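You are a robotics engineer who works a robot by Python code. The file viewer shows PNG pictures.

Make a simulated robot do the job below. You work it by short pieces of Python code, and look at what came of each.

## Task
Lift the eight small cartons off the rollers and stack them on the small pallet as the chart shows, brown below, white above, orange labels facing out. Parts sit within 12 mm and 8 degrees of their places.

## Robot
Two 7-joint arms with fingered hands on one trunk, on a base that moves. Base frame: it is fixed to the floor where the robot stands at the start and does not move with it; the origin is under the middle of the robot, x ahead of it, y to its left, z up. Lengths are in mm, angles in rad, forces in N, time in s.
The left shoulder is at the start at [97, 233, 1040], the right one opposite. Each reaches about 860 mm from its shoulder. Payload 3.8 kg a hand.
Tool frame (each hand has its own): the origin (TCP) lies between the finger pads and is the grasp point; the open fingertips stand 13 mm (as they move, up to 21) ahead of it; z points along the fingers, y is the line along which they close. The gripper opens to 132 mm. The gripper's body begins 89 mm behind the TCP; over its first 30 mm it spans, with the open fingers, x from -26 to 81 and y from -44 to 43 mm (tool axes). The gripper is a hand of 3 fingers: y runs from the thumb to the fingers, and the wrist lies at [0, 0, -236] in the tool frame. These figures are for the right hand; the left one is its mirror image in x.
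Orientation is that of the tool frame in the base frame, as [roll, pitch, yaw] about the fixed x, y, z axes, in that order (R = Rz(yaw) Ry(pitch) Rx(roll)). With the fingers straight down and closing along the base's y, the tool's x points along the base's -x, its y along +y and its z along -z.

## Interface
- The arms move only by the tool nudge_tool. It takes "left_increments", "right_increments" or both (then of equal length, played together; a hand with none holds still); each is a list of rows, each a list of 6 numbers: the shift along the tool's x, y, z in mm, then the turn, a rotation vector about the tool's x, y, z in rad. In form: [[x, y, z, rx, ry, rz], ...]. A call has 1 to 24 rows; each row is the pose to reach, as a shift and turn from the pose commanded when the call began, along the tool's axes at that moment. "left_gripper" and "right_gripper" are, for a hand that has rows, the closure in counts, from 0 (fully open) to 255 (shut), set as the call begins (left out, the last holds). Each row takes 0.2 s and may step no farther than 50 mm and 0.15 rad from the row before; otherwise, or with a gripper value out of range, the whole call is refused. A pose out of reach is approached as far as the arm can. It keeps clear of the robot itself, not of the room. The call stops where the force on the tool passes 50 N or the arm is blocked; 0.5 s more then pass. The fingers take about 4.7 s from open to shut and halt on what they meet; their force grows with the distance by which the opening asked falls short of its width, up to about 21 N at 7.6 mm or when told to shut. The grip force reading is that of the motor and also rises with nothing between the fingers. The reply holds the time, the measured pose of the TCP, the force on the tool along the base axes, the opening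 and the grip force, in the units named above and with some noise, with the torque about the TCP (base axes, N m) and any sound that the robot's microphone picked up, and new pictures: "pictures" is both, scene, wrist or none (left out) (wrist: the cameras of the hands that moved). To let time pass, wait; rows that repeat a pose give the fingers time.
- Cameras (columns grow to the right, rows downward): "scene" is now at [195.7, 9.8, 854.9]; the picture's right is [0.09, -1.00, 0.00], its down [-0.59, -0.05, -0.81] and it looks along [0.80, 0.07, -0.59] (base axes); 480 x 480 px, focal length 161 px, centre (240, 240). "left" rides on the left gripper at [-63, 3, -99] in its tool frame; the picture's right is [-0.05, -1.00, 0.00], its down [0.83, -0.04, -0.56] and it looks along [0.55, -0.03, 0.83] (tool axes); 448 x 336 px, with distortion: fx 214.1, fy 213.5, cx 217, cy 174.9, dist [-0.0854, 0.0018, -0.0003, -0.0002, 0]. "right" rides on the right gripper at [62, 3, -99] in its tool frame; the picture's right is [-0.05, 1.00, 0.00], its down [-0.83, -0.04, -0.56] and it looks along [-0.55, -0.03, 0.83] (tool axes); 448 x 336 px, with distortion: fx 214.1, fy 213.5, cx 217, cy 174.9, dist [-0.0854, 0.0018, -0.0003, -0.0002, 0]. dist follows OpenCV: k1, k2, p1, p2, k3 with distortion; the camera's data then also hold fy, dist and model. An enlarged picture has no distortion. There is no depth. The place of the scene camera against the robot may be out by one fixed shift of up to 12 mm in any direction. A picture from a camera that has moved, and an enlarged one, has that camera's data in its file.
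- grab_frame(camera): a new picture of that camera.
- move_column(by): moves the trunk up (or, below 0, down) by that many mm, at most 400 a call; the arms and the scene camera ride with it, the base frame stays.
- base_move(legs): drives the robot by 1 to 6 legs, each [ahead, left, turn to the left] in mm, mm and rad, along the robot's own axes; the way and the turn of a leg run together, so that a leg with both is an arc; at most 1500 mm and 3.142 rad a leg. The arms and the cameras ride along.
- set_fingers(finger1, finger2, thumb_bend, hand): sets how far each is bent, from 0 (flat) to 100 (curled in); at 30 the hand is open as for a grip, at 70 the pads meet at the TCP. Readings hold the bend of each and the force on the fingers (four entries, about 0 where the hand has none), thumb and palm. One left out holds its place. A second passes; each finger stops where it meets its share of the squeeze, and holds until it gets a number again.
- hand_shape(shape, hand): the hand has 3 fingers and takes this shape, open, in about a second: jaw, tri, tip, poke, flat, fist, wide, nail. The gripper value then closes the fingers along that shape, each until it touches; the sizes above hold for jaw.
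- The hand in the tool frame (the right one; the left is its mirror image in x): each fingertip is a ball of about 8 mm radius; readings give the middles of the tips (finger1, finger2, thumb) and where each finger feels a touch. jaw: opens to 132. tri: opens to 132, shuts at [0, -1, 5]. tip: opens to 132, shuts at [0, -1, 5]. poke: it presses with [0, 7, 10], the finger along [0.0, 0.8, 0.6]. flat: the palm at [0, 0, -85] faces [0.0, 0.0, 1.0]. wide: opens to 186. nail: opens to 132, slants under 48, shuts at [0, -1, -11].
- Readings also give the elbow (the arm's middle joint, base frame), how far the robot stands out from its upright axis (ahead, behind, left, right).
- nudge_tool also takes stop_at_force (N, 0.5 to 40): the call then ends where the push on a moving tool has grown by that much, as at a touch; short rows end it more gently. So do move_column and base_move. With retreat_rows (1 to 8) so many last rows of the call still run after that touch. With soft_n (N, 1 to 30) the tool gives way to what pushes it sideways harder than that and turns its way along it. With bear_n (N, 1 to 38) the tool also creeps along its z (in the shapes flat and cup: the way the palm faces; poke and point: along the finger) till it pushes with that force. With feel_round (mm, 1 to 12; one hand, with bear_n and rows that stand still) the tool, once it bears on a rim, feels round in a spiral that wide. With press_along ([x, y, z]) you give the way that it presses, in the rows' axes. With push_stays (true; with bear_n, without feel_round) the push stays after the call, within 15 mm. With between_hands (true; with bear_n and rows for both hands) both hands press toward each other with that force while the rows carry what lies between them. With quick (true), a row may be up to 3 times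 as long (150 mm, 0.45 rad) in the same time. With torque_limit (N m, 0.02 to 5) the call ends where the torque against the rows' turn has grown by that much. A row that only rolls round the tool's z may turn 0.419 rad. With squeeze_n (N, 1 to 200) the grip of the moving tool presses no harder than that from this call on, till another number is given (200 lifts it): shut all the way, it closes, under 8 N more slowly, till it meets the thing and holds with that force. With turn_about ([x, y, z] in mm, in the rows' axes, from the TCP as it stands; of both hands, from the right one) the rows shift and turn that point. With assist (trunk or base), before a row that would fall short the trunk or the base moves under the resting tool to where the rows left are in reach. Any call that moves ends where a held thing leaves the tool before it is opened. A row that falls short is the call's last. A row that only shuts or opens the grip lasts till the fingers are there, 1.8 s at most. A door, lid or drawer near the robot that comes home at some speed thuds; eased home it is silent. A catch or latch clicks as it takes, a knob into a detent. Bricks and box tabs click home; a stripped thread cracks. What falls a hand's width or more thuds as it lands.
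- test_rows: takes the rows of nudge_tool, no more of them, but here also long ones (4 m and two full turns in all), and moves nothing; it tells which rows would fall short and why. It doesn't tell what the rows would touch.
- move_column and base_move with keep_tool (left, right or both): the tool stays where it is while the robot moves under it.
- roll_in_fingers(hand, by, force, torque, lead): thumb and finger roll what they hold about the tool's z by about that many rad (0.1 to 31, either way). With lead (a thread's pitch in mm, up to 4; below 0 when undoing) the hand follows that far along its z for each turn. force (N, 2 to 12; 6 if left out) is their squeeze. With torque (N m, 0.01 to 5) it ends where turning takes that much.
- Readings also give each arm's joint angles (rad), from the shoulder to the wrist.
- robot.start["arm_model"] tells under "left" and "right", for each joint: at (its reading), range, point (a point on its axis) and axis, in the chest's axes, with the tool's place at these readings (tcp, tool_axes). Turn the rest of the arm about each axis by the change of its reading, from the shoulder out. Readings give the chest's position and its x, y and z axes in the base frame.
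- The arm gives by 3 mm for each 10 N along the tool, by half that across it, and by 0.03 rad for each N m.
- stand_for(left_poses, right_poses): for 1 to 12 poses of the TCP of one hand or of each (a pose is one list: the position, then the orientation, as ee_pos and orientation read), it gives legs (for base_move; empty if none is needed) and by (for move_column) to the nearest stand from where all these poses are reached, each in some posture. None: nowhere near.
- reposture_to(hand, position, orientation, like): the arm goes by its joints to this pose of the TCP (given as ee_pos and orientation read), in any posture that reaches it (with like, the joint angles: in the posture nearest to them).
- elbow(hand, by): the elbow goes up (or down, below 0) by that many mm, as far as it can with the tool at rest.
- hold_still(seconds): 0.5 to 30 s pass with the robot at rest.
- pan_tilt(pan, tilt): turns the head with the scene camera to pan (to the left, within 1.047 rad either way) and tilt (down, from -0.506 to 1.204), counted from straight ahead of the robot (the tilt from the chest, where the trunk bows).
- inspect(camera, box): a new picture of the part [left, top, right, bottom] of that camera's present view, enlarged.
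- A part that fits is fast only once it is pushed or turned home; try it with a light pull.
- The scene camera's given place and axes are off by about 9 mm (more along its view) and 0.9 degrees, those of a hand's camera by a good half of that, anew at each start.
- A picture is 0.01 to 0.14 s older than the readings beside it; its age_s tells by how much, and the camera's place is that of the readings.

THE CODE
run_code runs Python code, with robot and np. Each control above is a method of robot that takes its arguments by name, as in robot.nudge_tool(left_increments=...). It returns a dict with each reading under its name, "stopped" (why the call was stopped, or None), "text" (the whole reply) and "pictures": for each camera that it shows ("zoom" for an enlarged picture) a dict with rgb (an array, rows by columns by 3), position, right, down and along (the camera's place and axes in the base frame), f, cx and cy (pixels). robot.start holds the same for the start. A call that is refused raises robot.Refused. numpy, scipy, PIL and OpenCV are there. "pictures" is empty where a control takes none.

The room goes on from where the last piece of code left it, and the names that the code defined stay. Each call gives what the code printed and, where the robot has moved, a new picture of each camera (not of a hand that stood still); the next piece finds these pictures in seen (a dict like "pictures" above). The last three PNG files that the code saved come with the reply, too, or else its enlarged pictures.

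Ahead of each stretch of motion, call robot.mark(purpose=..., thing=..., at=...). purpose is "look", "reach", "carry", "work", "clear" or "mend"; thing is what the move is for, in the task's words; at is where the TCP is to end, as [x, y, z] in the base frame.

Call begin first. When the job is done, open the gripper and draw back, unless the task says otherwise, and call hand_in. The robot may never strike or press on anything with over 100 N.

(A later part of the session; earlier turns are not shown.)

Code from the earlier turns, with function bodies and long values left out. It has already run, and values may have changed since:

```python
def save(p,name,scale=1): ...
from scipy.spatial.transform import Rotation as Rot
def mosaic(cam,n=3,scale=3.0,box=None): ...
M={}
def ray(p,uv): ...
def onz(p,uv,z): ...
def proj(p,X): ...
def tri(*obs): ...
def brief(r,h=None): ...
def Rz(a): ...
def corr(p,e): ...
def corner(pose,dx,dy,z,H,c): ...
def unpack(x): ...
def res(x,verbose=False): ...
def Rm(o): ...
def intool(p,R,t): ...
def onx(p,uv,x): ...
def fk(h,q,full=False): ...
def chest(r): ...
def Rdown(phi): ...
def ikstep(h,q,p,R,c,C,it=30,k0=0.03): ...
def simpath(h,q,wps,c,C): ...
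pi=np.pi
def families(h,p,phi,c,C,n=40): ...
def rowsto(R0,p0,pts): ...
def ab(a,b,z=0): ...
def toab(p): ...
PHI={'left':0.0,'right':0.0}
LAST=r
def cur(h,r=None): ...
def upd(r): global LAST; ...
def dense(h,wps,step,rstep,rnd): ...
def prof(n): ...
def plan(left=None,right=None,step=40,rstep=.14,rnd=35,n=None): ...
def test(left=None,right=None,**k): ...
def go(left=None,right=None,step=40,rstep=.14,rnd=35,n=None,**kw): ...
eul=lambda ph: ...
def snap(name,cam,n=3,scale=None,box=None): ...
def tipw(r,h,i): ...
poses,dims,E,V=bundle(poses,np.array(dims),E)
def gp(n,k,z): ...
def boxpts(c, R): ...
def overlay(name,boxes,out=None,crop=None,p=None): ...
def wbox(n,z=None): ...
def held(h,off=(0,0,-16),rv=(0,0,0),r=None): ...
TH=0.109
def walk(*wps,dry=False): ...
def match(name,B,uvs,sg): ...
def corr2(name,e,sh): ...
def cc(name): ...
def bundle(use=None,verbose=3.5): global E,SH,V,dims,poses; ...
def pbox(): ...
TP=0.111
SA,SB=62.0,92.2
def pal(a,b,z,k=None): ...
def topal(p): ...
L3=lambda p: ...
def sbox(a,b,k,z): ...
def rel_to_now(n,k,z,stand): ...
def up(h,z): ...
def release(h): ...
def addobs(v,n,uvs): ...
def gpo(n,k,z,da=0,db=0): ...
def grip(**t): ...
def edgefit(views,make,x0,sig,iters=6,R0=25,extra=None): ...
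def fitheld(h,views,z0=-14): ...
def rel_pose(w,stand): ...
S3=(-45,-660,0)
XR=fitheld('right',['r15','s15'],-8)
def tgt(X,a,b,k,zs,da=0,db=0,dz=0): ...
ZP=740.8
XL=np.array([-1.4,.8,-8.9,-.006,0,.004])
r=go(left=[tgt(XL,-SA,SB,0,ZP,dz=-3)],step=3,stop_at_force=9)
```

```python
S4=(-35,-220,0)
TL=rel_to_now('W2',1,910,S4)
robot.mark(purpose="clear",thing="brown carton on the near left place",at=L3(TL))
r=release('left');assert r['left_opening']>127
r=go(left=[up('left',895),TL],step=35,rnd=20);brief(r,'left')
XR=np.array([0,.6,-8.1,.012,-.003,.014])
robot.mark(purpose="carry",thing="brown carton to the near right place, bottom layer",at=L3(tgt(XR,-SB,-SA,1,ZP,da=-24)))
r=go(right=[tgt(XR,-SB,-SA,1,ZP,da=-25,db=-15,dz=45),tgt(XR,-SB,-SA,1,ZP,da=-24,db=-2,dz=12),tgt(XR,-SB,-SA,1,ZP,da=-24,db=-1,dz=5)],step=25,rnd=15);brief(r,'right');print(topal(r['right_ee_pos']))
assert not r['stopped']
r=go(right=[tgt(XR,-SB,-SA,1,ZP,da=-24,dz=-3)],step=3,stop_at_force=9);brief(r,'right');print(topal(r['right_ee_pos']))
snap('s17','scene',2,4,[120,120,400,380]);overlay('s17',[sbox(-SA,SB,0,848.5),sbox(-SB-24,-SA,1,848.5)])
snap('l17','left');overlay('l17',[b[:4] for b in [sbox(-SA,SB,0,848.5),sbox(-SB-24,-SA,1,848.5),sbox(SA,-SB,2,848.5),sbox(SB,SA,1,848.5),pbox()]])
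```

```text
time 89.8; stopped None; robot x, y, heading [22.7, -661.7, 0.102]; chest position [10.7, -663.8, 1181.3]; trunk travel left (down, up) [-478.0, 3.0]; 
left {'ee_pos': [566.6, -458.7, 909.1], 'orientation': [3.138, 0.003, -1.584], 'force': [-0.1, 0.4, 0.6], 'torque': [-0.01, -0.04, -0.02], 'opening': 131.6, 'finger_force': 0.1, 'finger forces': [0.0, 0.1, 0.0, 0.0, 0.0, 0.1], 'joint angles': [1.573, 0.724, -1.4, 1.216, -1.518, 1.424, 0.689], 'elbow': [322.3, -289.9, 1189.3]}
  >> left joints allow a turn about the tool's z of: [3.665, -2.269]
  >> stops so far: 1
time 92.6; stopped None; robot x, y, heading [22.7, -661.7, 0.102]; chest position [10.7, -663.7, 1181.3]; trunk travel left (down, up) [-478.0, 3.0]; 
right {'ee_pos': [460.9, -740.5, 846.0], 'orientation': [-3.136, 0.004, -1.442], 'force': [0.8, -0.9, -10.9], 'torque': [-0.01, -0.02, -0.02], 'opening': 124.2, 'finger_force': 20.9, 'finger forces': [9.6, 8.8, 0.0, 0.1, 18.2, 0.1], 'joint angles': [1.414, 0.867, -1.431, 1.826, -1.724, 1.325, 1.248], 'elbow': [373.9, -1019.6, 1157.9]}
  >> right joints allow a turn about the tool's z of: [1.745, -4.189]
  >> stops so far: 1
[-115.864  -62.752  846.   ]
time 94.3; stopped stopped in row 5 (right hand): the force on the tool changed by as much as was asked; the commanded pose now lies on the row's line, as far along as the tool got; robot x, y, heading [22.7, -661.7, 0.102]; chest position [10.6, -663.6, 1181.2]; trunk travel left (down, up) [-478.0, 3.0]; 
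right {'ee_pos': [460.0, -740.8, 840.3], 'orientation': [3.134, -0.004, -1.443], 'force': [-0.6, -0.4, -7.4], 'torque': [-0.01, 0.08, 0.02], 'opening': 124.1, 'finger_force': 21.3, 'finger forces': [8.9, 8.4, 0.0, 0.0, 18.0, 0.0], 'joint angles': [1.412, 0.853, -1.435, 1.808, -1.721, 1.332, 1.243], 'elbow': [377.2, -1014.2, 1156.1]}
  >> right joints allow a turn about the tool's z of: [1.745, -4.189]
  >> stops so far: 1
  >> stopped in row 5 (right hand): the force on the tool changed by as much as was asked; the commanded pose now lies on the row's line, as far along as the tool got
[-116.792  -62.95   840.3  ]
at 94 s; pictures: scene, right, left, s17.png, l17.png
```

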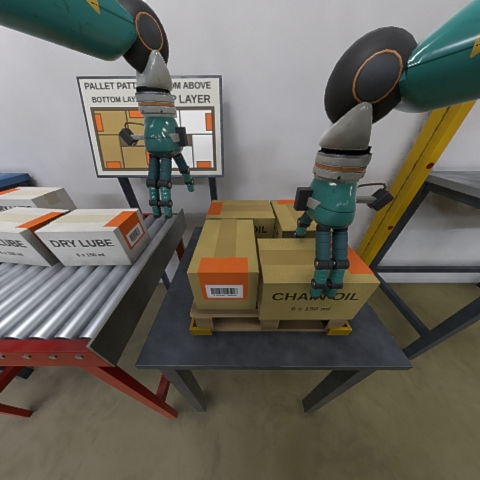

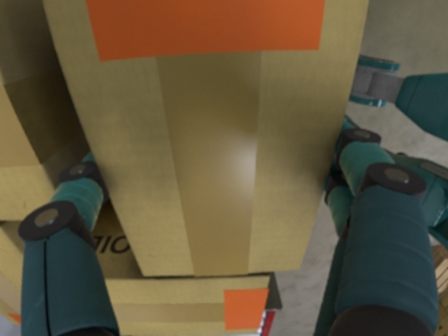

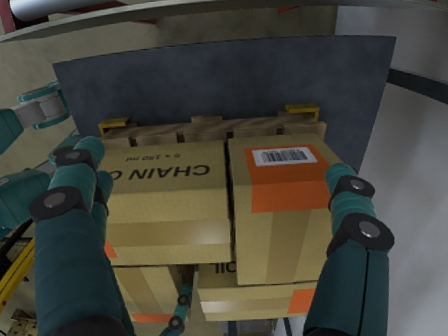

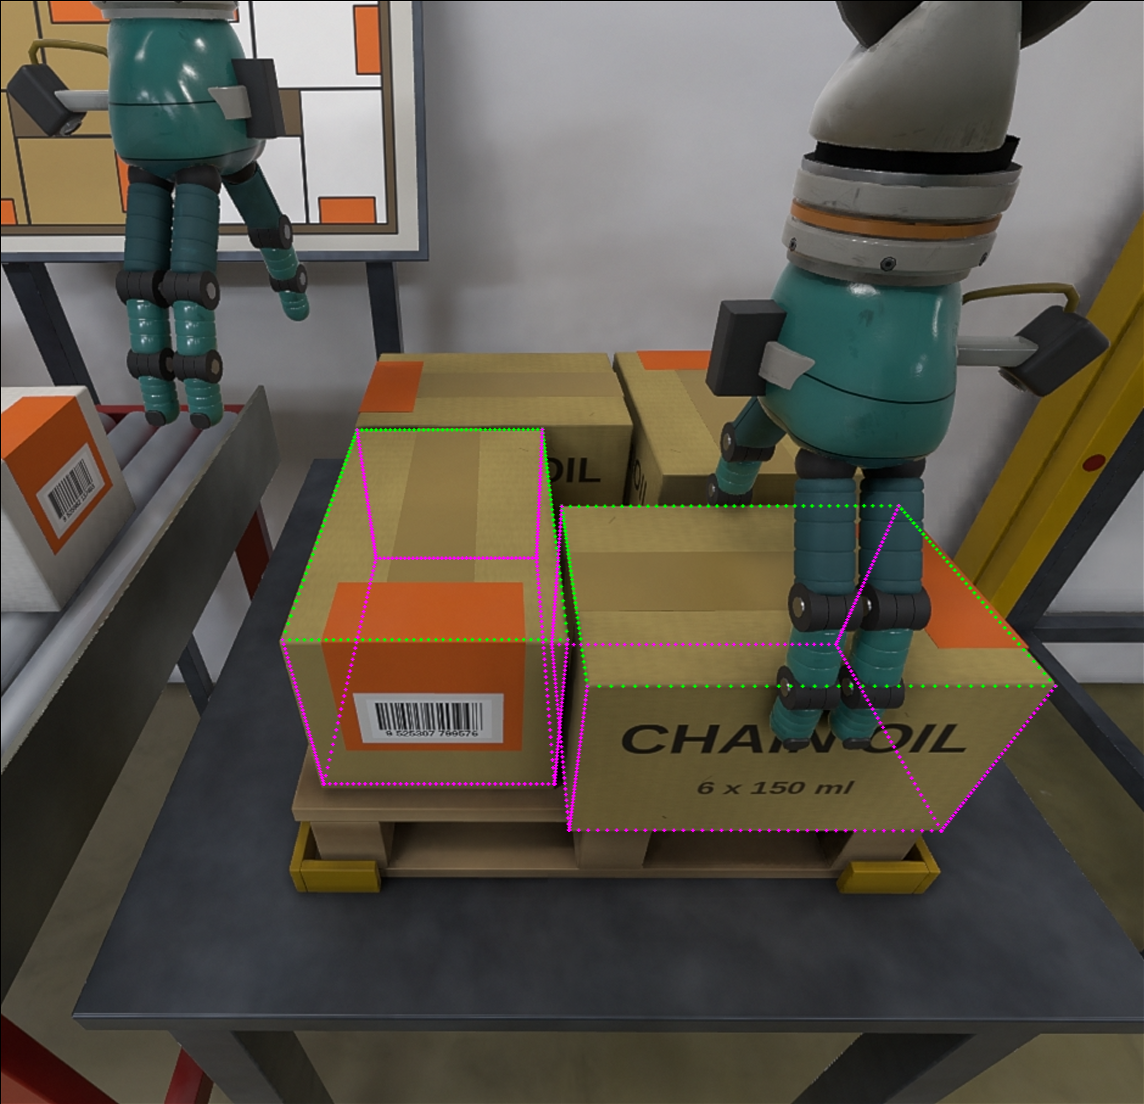

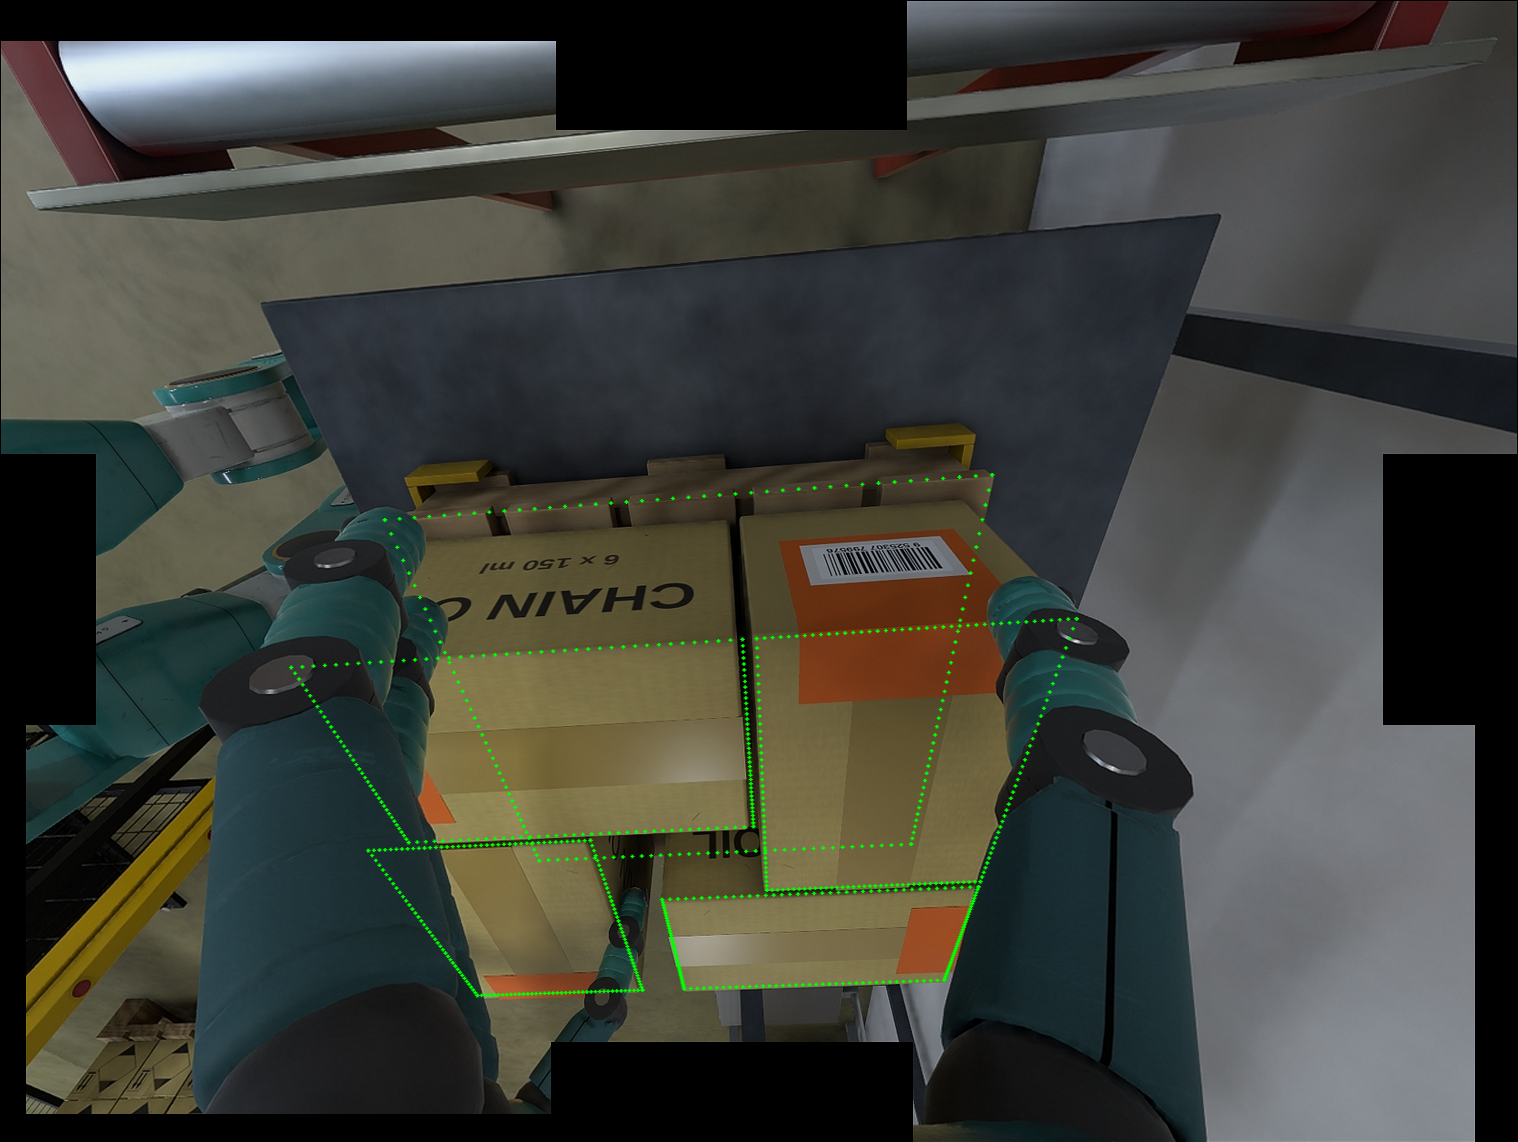

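```python
def Rtilt(al): return Rz(TP)@Rot.from_rotvec([0,-al,0]).as_matrix()@Rdown(pi/2)
FT=np.array([0,74,5.3])
def fpose(a,b,z,al): R=Rtilt(al);return pal(a,b,z)-R@FT,R
def frows(h,lst):
    p,R,_=cur(h);rows={h+'_increments':rowsto(R,p,[fpose(*x) for x in lst])}
    t=robot.test_rows(**rows)['text'];assert 'every row is in reach' in t,t
    return rows
def fnow(h): return topal((tipw(LAST,h,0)+tipw(LAST,h,1))/2)
robot.mark(purpose="work",thing="push the brown carton home on the near right place",at=L3(fpose(-158,-SA,818,.36)[0]))
r=release('right');assert r['right_opening']>127
F=fnow('right');print(F)
lst=[(F[0]+da,F[1],F[2]+(818-F[2])*u,al) for da,u,al in [(0,0,.04),(0,.05,.12),(0,.25,.21),(1,.6,.29),(2,.9,.34),(3,1,.36)]]
r=upd(robot.nudge_tool(**frows('right',lst)));brief(r,'right');F=fnow('right');print(F,topal(tipw(r,'right',2)))
assert not r['stopped'] and topal(tipw(r,'right',2))[2]>862
lst=[(a,-SA-.5,818,.36) for a in np.linspace(F[0],-158,9)[1:]]
r=upd(robot.nudge_tool(**frows('right',lst),stop_at_force=16));brief(r,'right');print(fnow('right'))
snap('s18','scene',2,4,[120,120,400,380]);overlay('s18',[sbox(-SA,SB,0,848.5),sbox(-SB,-SA,1,848.5)])
snap('r18','right');overlay('r18',[b[:4] for b in [sbox(-SA,SB,0,848.5),sbox(-SB,-SA,1,848.5),sbox(SA,-SB,2,848.5),sbox(SB,SA,1,848.5)]])
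```

```text
[-185.158  -63.485  832.881]
time 97.2; stopped None; robot x, y, heading [22.7, -661.7, 0.102]; chest position [8.9, -663.7, 1180.8]; trunk travel left (down, up) [-478.0, 3.0]; 
right {'ee_pos': [459.3, -739.6, 850.4], 'orientation': [-2.791, 0.002, -1.455], 'force': [-4.3, -0.1, 1.6], 'torque': [-0.01, 0.24, -0.05], 'opening': 131.7, 'finger_force': 0.1, 'finger forces': [2.0, 2.1, 0.0, 0.0, 0.0, 0.0], 'joint angles': [1.375, 0.92, -1.484, 2.117, -2.199, 1.314, 1.602], 'elbow': [366.0, -1038.1, 1150.7]}
  >> right joints allow a turn about the tool's z of: [2.269, -5.411]
  >> stops so far: 1
[-177.984  -61.809  819.657] [-48.245 -61.385 868.433]
time 99.5; stopped None; robot x, y, heading [22.7, -661.7, 0.102]; chest position [8.8, -663.7, 1180.7]; trunk travel left (down, up) [-478.0, 3.0]; 
right {'ee_pos': [484.9, -739.3, 848.1], 'orientation': [-2.786, 0.003, -1.464], 'force': [-7.0, 0.7, 0.1], 'torque': [0.02, 0.29, -0.05], 'opening': 131.7, 'finger_force': 0.0, 'finger forces': [3.2, 3.6, 0.0, 0.0, 0.0, 0.1], 'joint angles': [1.381, 0.906, -1.471, 2.026, -2.173, 1.281, 1.538], 'elbow': [369.2, -1032.3, 1148.3]}
  >> right joints allow a turn about the tool's z of: [2.269, -5.236]
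  >> stops so far: 1
[-153.735  -63.864  816.754]
at 100 s; pictures: scene, right, s18.png, r18.png
```

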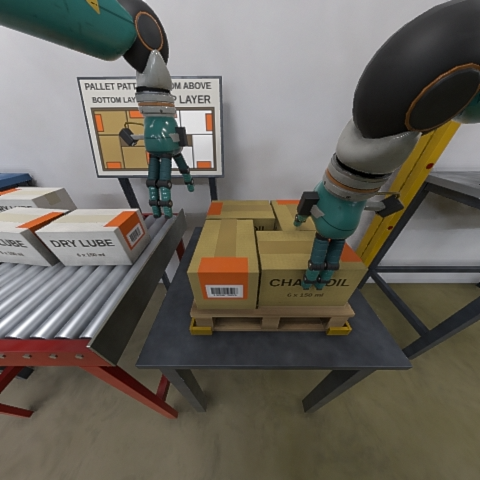

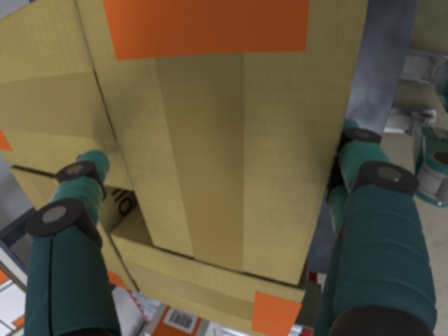

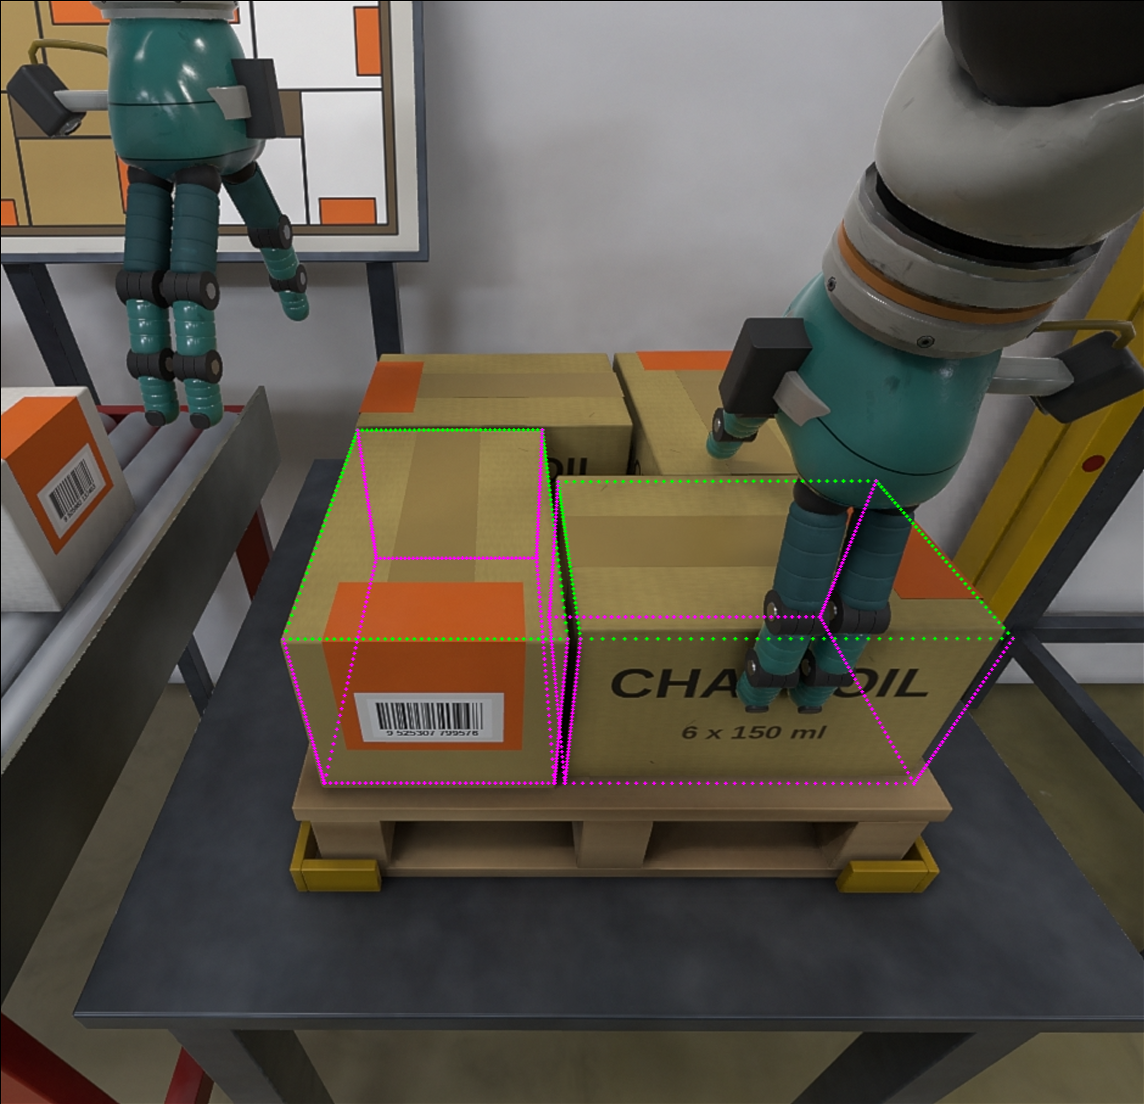

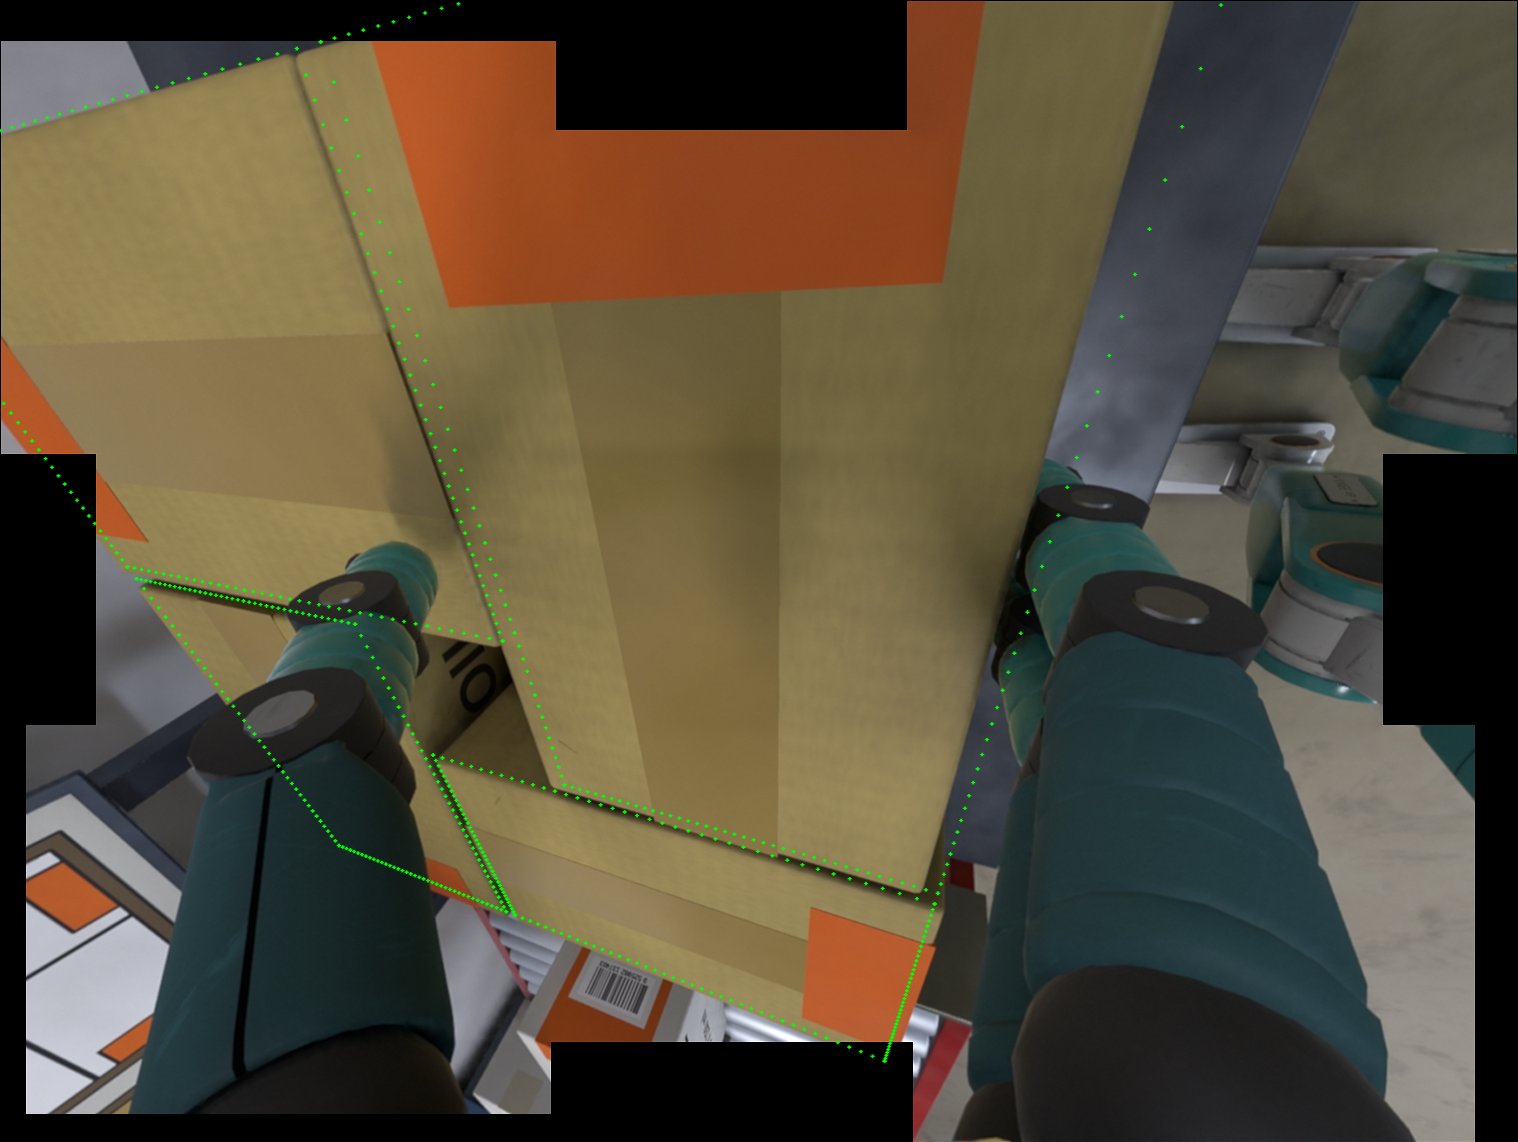

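```python
print(r['right_fingertips'],r['right_bend'],r['left_fingertips'])
TR=rel_to_now('W1',1,910,S4)
robot.mark(purpose="clear",thing="brown carton on the near right place",at=L3(TR))
def untilt(h,T,zc):
    p,R,_=cur(h);al0=.36
    P=[p,p+Rz(TP)@np.array([-7,0,3]),p+Rz(TP)@np.array([-10,0,20]),np.r_[(p+Rz(TP)@np.array([-8,0,0]))[:2],zc-14],np.r_[p[:2]+(T[:2]-p[:2])*.06,zc]]
    A=[al0,al0,al0,.33,.27]
    n=int(np.linalg.norm(T[:3]-P[-1])/32)+2;u=np.cumsum(np.r_[np.ones(n-2),.7,.35]);u/=u[-1]
    pts=[(q,Rtilt(a)) for q,a in zip(P[1:],A[1:])]
    pts+=[(P[-1]+(T[:3]-P[-1])*t_,Rz((T[3]-TP-pi/2)*t_)@Rtilt(.27*(1-t_))) for t_ in u]
    rows={h+'_increments':rowsto(R,p,pts)};t=robot.test_rows(**rows)['text'];assert 'every row is in reach' in t,t
    return upd(robot.nudge_tool(**rows,**{h+'_gripper':0}))
r=untilt('right',TR,908);brief(r,'right');print(r['right_fingertips'],r['right_bend'])
snap('s19','scene',2,4,[120,120,400,380]);snap('r19','right');snap('l19','left')
```

```text
[[11.7, 69.1, 7.7], [-11.7, 68.7, 8.0], [0.0, -71.1, 6.8]] [33.0, 33.0, 30.0] [[-11.1, 73.2, 6.2], [11.6, 74.0, 5.0], [-0.5, -75.1, 4.1]]
time 102.3; stopped None; robot x, y, heading [22.7, -661.7, 0.102]; chest position [9.1, -663.7, 1181.1]; trunk travel left (down, up) [-478.0, 3.0]; 
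right {'ee_pos': [586.6, -661.0, 911.4], 'orientation': [-3.13, -0.007, -1.448], 'force': [0.2, 0.3, -0.3], 'torque': [0.01, 0.02, 0.0], 'opening': 131.7, 'finger_force': 0.0, 'finger forces': [0.1, 0.0, 0.0, 0.1, 0.0, 0.1], 'joint angles': [1.595, 0.511, -1.347, 1.096, -1.585, 1.464, 0.887], 'elbow': [398.9, -894.3, 1177.6]}
  >> right joints allow a turn about the tool's z of: [2.094, -3.84]
  >> stops so far: 1
[[11.7, 73.5, 4.7], [-12.2, 74.1, 4.9], [-0.1, -75.2, 4.8]] [30.0, 30.0, 30.0]
at 102 s; pictures: scene, right, s19.png, r19.png, l19.png
```

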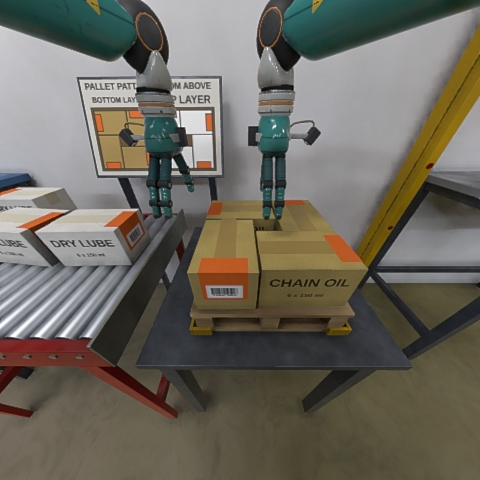

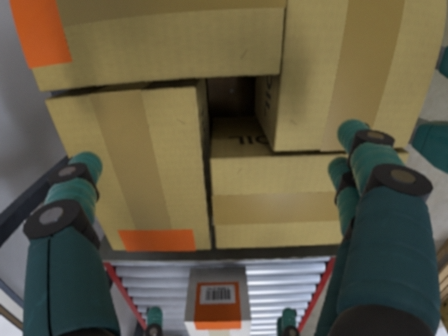

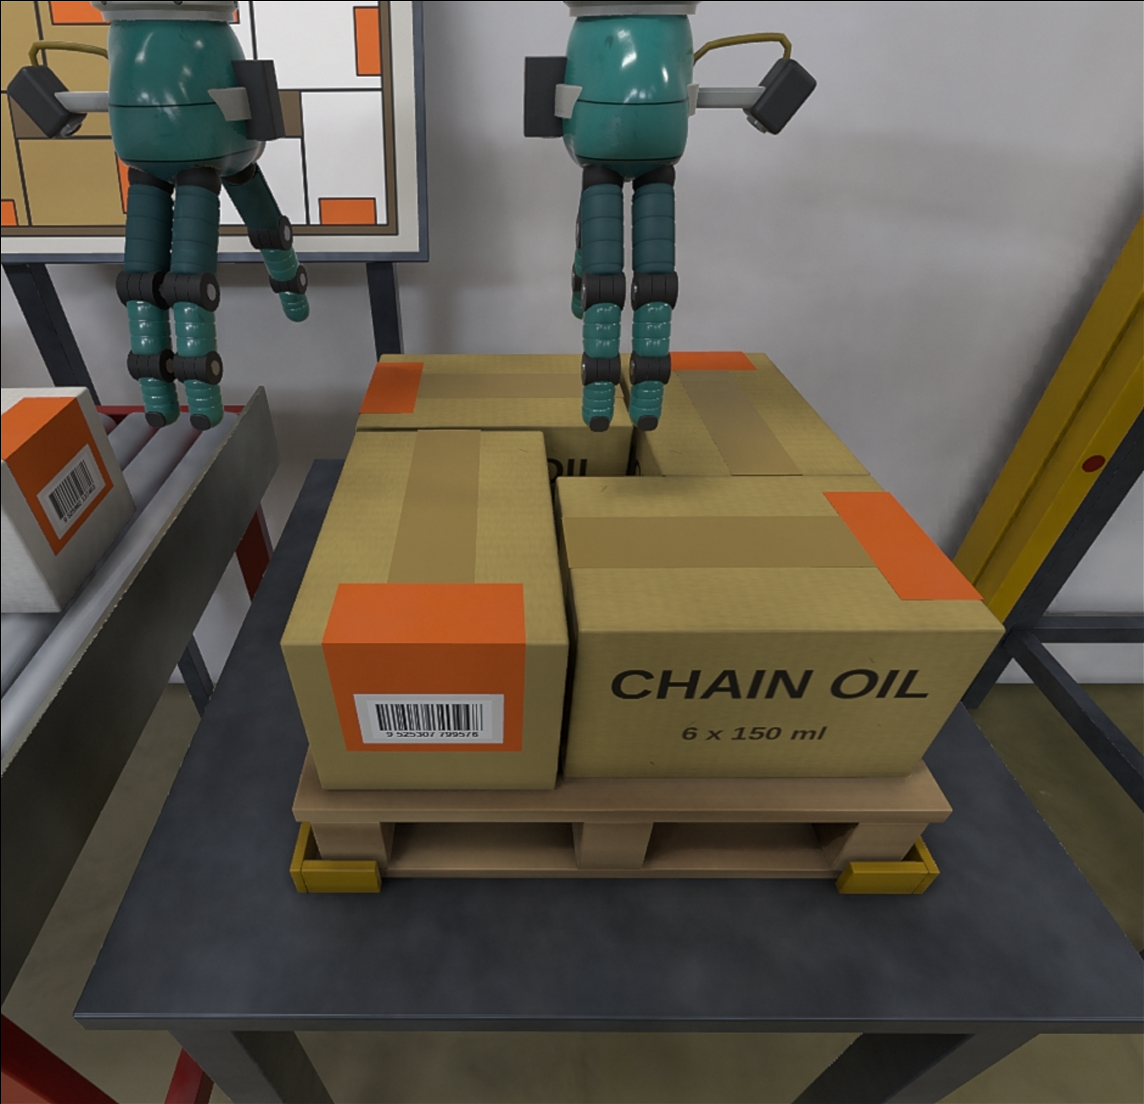

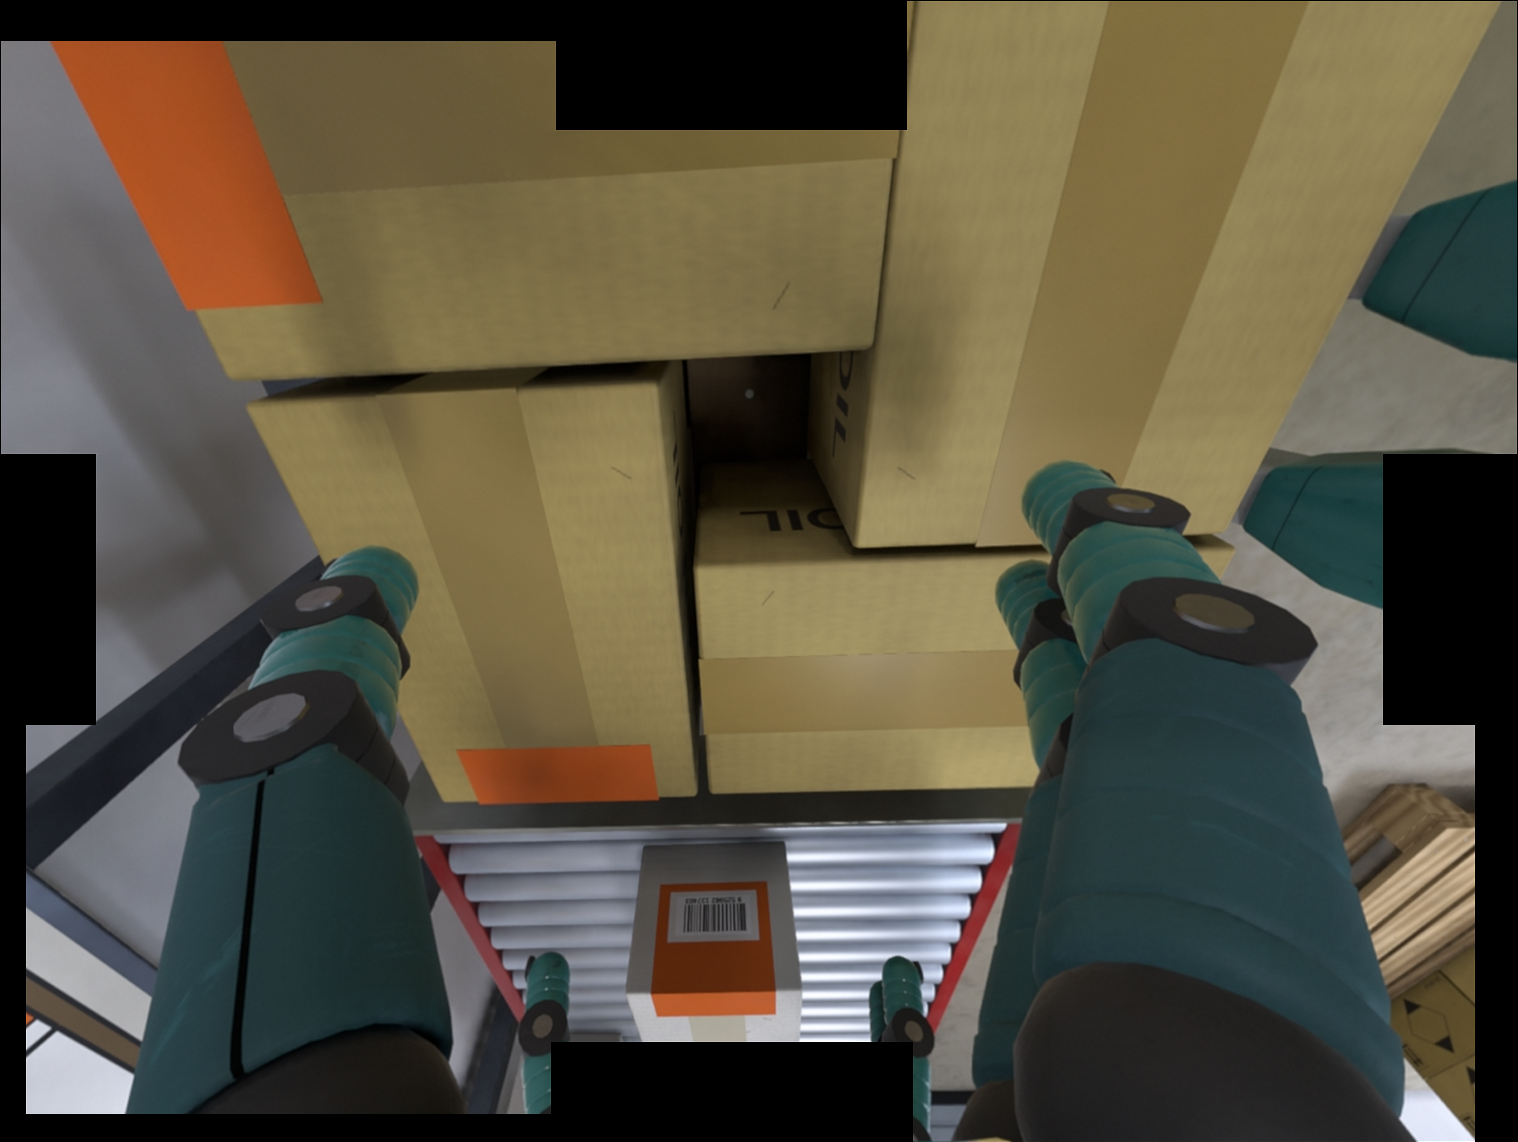

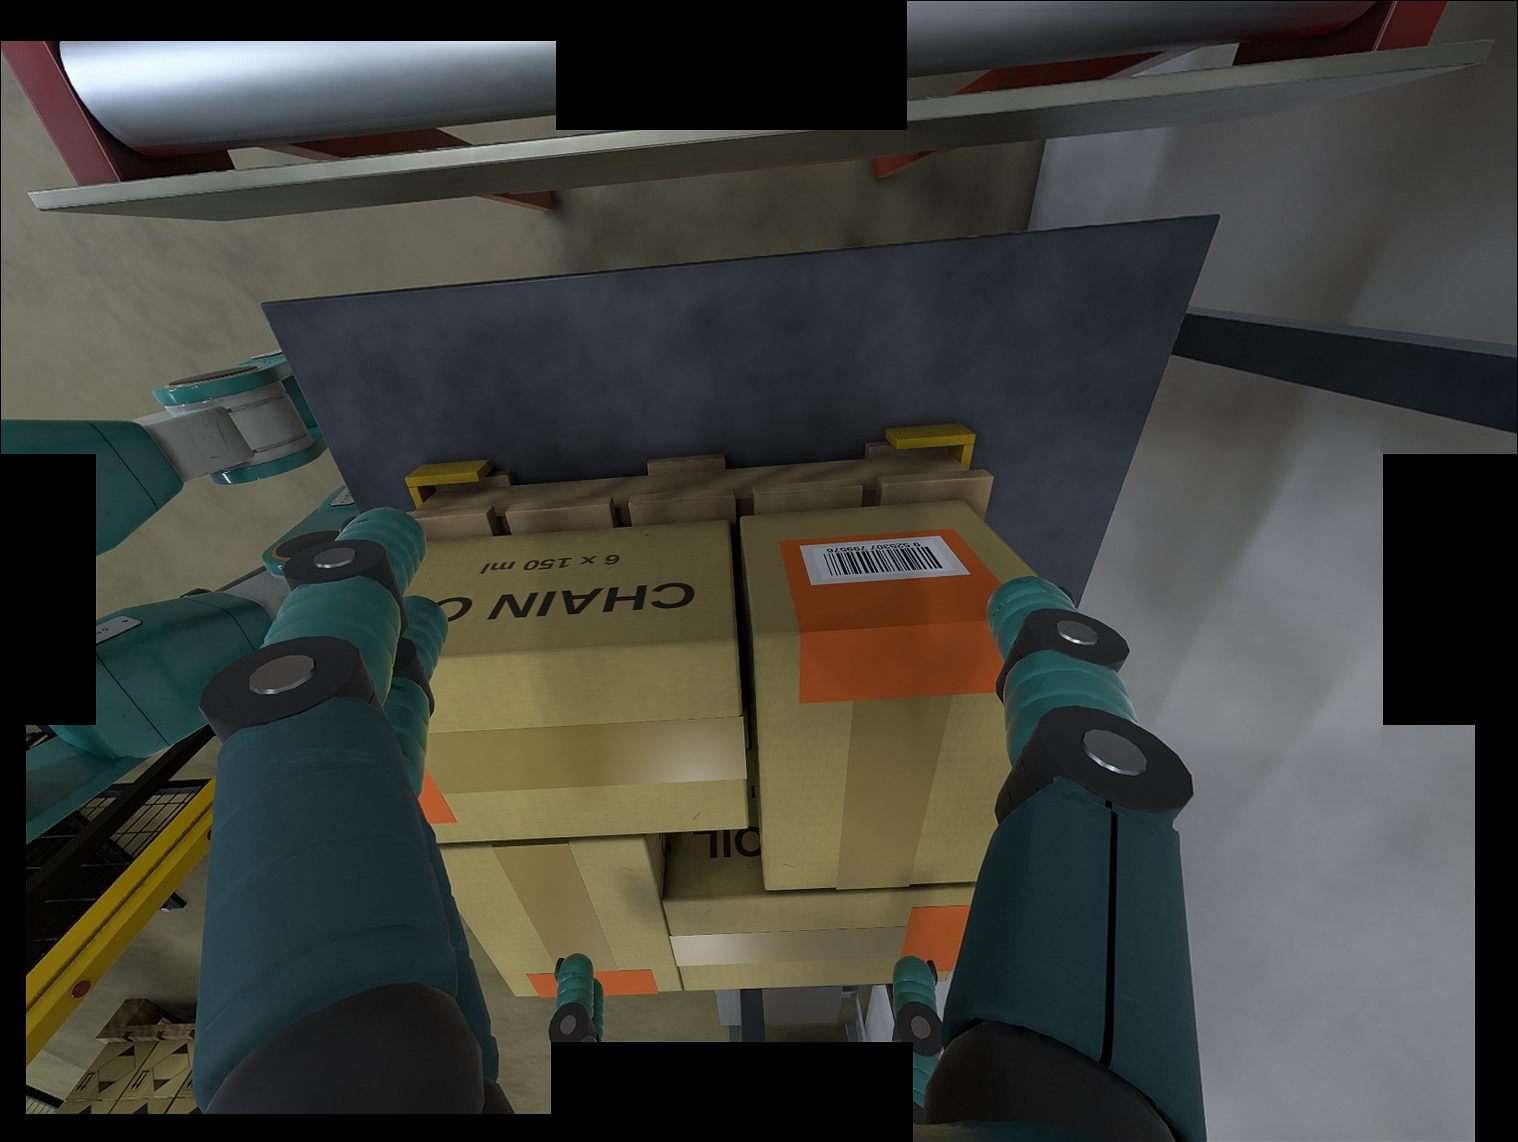

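```python
poses['bNL']=np.r_[pal(-SA,SB,0)[:2],TP+pi/2];poses['bNR']=np.r_[pal(-SB+4,-SA,0)[:2],TP]
addobs('r19','bFR',[(229,380),(873,348)]);addobs('r19','bFL',[(246,405),(659,380),(697,797),(443,801)]);addobs('r19','bNL',[(694,566),(709,794),(1236,548)]);addobs('r19','bNR',[(854,548),(1226,532)])
addobs('s19','bNL',[(281,644),(569,646),(544,432),(356,431),(323,788),(557,789)]);addobs('s19','bNR',[(578,631),(1005,630),(558,477),(565,778),(910,774)]);addobs('s19','bFR',[(766,353)]);addobs('s19','bFL',[(381,354)]);addobs('s19','P',[(293,811),(952,810)])
addobs('l19','P',[(992,475)]);addobs('l19','bFL',[(740,517),(967,502),(764,891)]);addobs('l19','bNL',[(729,520),(748,828)]);addobs('l19','bNR',[(516,997),(646,838)])
M={k:v for k,v in M.items()}
bundle()
NOM={'bFL':(90.7,60.7,0),'bFR':(60.7,-90.7,1),'bNR':(-90.7,-60.7,0),'bNL':(-60.7,90.7,1),'tFL':(60.7,90.7,1),'tFR':(90.7,-60.7,0),'tNR':(-60.7,-90.7,1),'tNL':(-90.7,60.7,0)}
def report():
    P=poses['P'];w=0
    for n,(a,b,k) in NOM.items():
        if n in poses:
            d=Rz(-P[2])@np.r_[poses[n][:2]-P[:2],0];w=max(w,np.linalg.norm(d[:2]-[a,b]))
            print(n,d[:2],'off',d[:2]-[a,b],'deg %.1f'%np.degrees(poses[n][2]-P[2]-k*pi/2))
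    return w
w=report();print('centre nail',topal(onz(M['r19c'] if 'r19c' in M else cc('r19'),(749,394),740.8)))
assert w<6
robot.mark(purpose="reach",thing="two white cartons in the middle row",at=[549,-218,838])
r=walk(S4);brief(r)
snap('r20','right');snap('l20','left');overlay('r20',[wbox('W1')[:4]]);overlay('l20',[wbox('W2')[:4]])
```

```text
s1 B3 FL [4.647 0.493]
s2 B1 FR [ 3.733 -1.743]
s3 B1 FR [ 3.76  -1.476]
s7 W1 FR [4.509 0.053]
s7 pt (1031, 731) [ 7.631 -0.973]
s6 W2 NR [-2.717  3.246]
s6 B3 FR [ 5.409 -0.579]
s6 B3 bNR [-7.717 -1.464]
s19 P NL [-2.71 -2.89]
l19 bFL bFL [-5.844 -0.859]
B1 [293.051  12.246   0.607] ab [292.644 -19.706]
B2 [ 380.343 -237.348    0.111] ab [ 352.267 -277.314]
B3 [495.711 265.656   0.096] ab [521.669 210.154]
B4 [700.149 -76.238  -0.105] ab [ 687.701 -151.951]
W1 [ 549.435 -218.419    0.133] ab [ 522.414 -276.892]
W2 [532.362 -16.651  -0.007] ab [527.391 -74.465]
W3 [355.834 256.926   0.09 ] ab [381.672 216.692]
W4 [699.726 193.637   0.091] ab [716.638 116.368]
P [ 568.504 -664.605    0.111] ab [ 492.832 -722.505]
bFR [ 640.4   -749.265    1.681] ab [ 555.091 -814.484]
bFL [ 651.996 -592.013    0.112] ab [ 583.725 -659.427]
bNL [ 494.709 -580.73     1.68 ] ab [ 428.599 -631.101]
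bNR [ 489.099 -736.525    0.117] ab [ 406.074 -785.36 ]
[118.601 179.081 108.524 849.108 327.573 330.784 740.55 ]
bFL [91.02  62.895] off [0.32  2.195] deg 0.1
bFR [ 62.074 -92.104] off [ 1.374 -1.404] deg -0.1
bNR [-86.884 -62.68 ] off [ 3.816 -1.98 ] deg 0.3
bNL [-64.049  91.534] off [-3.349  0.834] deg -0.1
centre nail [  2.309  -0.093 740.8  ]
leg [ 13. 440.] 0.007 min leg dist 304
landed ab [ -32.997 -219.714] 0.0040000000000000036
time 106.6; stopped None; robot x, y, heading [-8.9, -222.0, 0.113]; chest position [-25.4, -221.9, 1181.2]; trunk travel left (down, up) [-479.0, 3.0]; 
left {'ee_pos': [530.5, -15.6, 908.1], 'orientation': [3.141, 0.002, -1.578], 'force': [-0.5, 0.5, 0.4], 'torque': [-0.08, 0.01, -0.01], 'opening': 131.6, 'finger_force': 0.1, 'finger forces': [0.0, 0.0, 0.1, 0.0, 0.0, 0.0], 'joint angles': [1.569, 0.724, -1.4, 1.211, -1.518, 1.422, 0.686], 'elbow': [286.8, 148.9, 1191.1]}
right {'ee_pos': [550.7, -217.9, 910.7], 'orientation': [-3.128, -0.009, -1.443], 'force': [-0.5, 1.2, 0.1], 'torque': [-0.08, 0.03, 0.02], 'opening': 131.7, 'finger_force': 0.0, 'finger forces': [0.0, 0.0, 0.1, 0.0, 0.0, 0.1], 'joint angles': [1.595, 0.511, -1.347, 1.098, -1.587, 1.464, 0.888], 'elbow': [367.9, -451.5, 1179.2]}
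  >> stops so far: 1
at 107 s; pictures: scene, right, left, r20.png, l20.png
```

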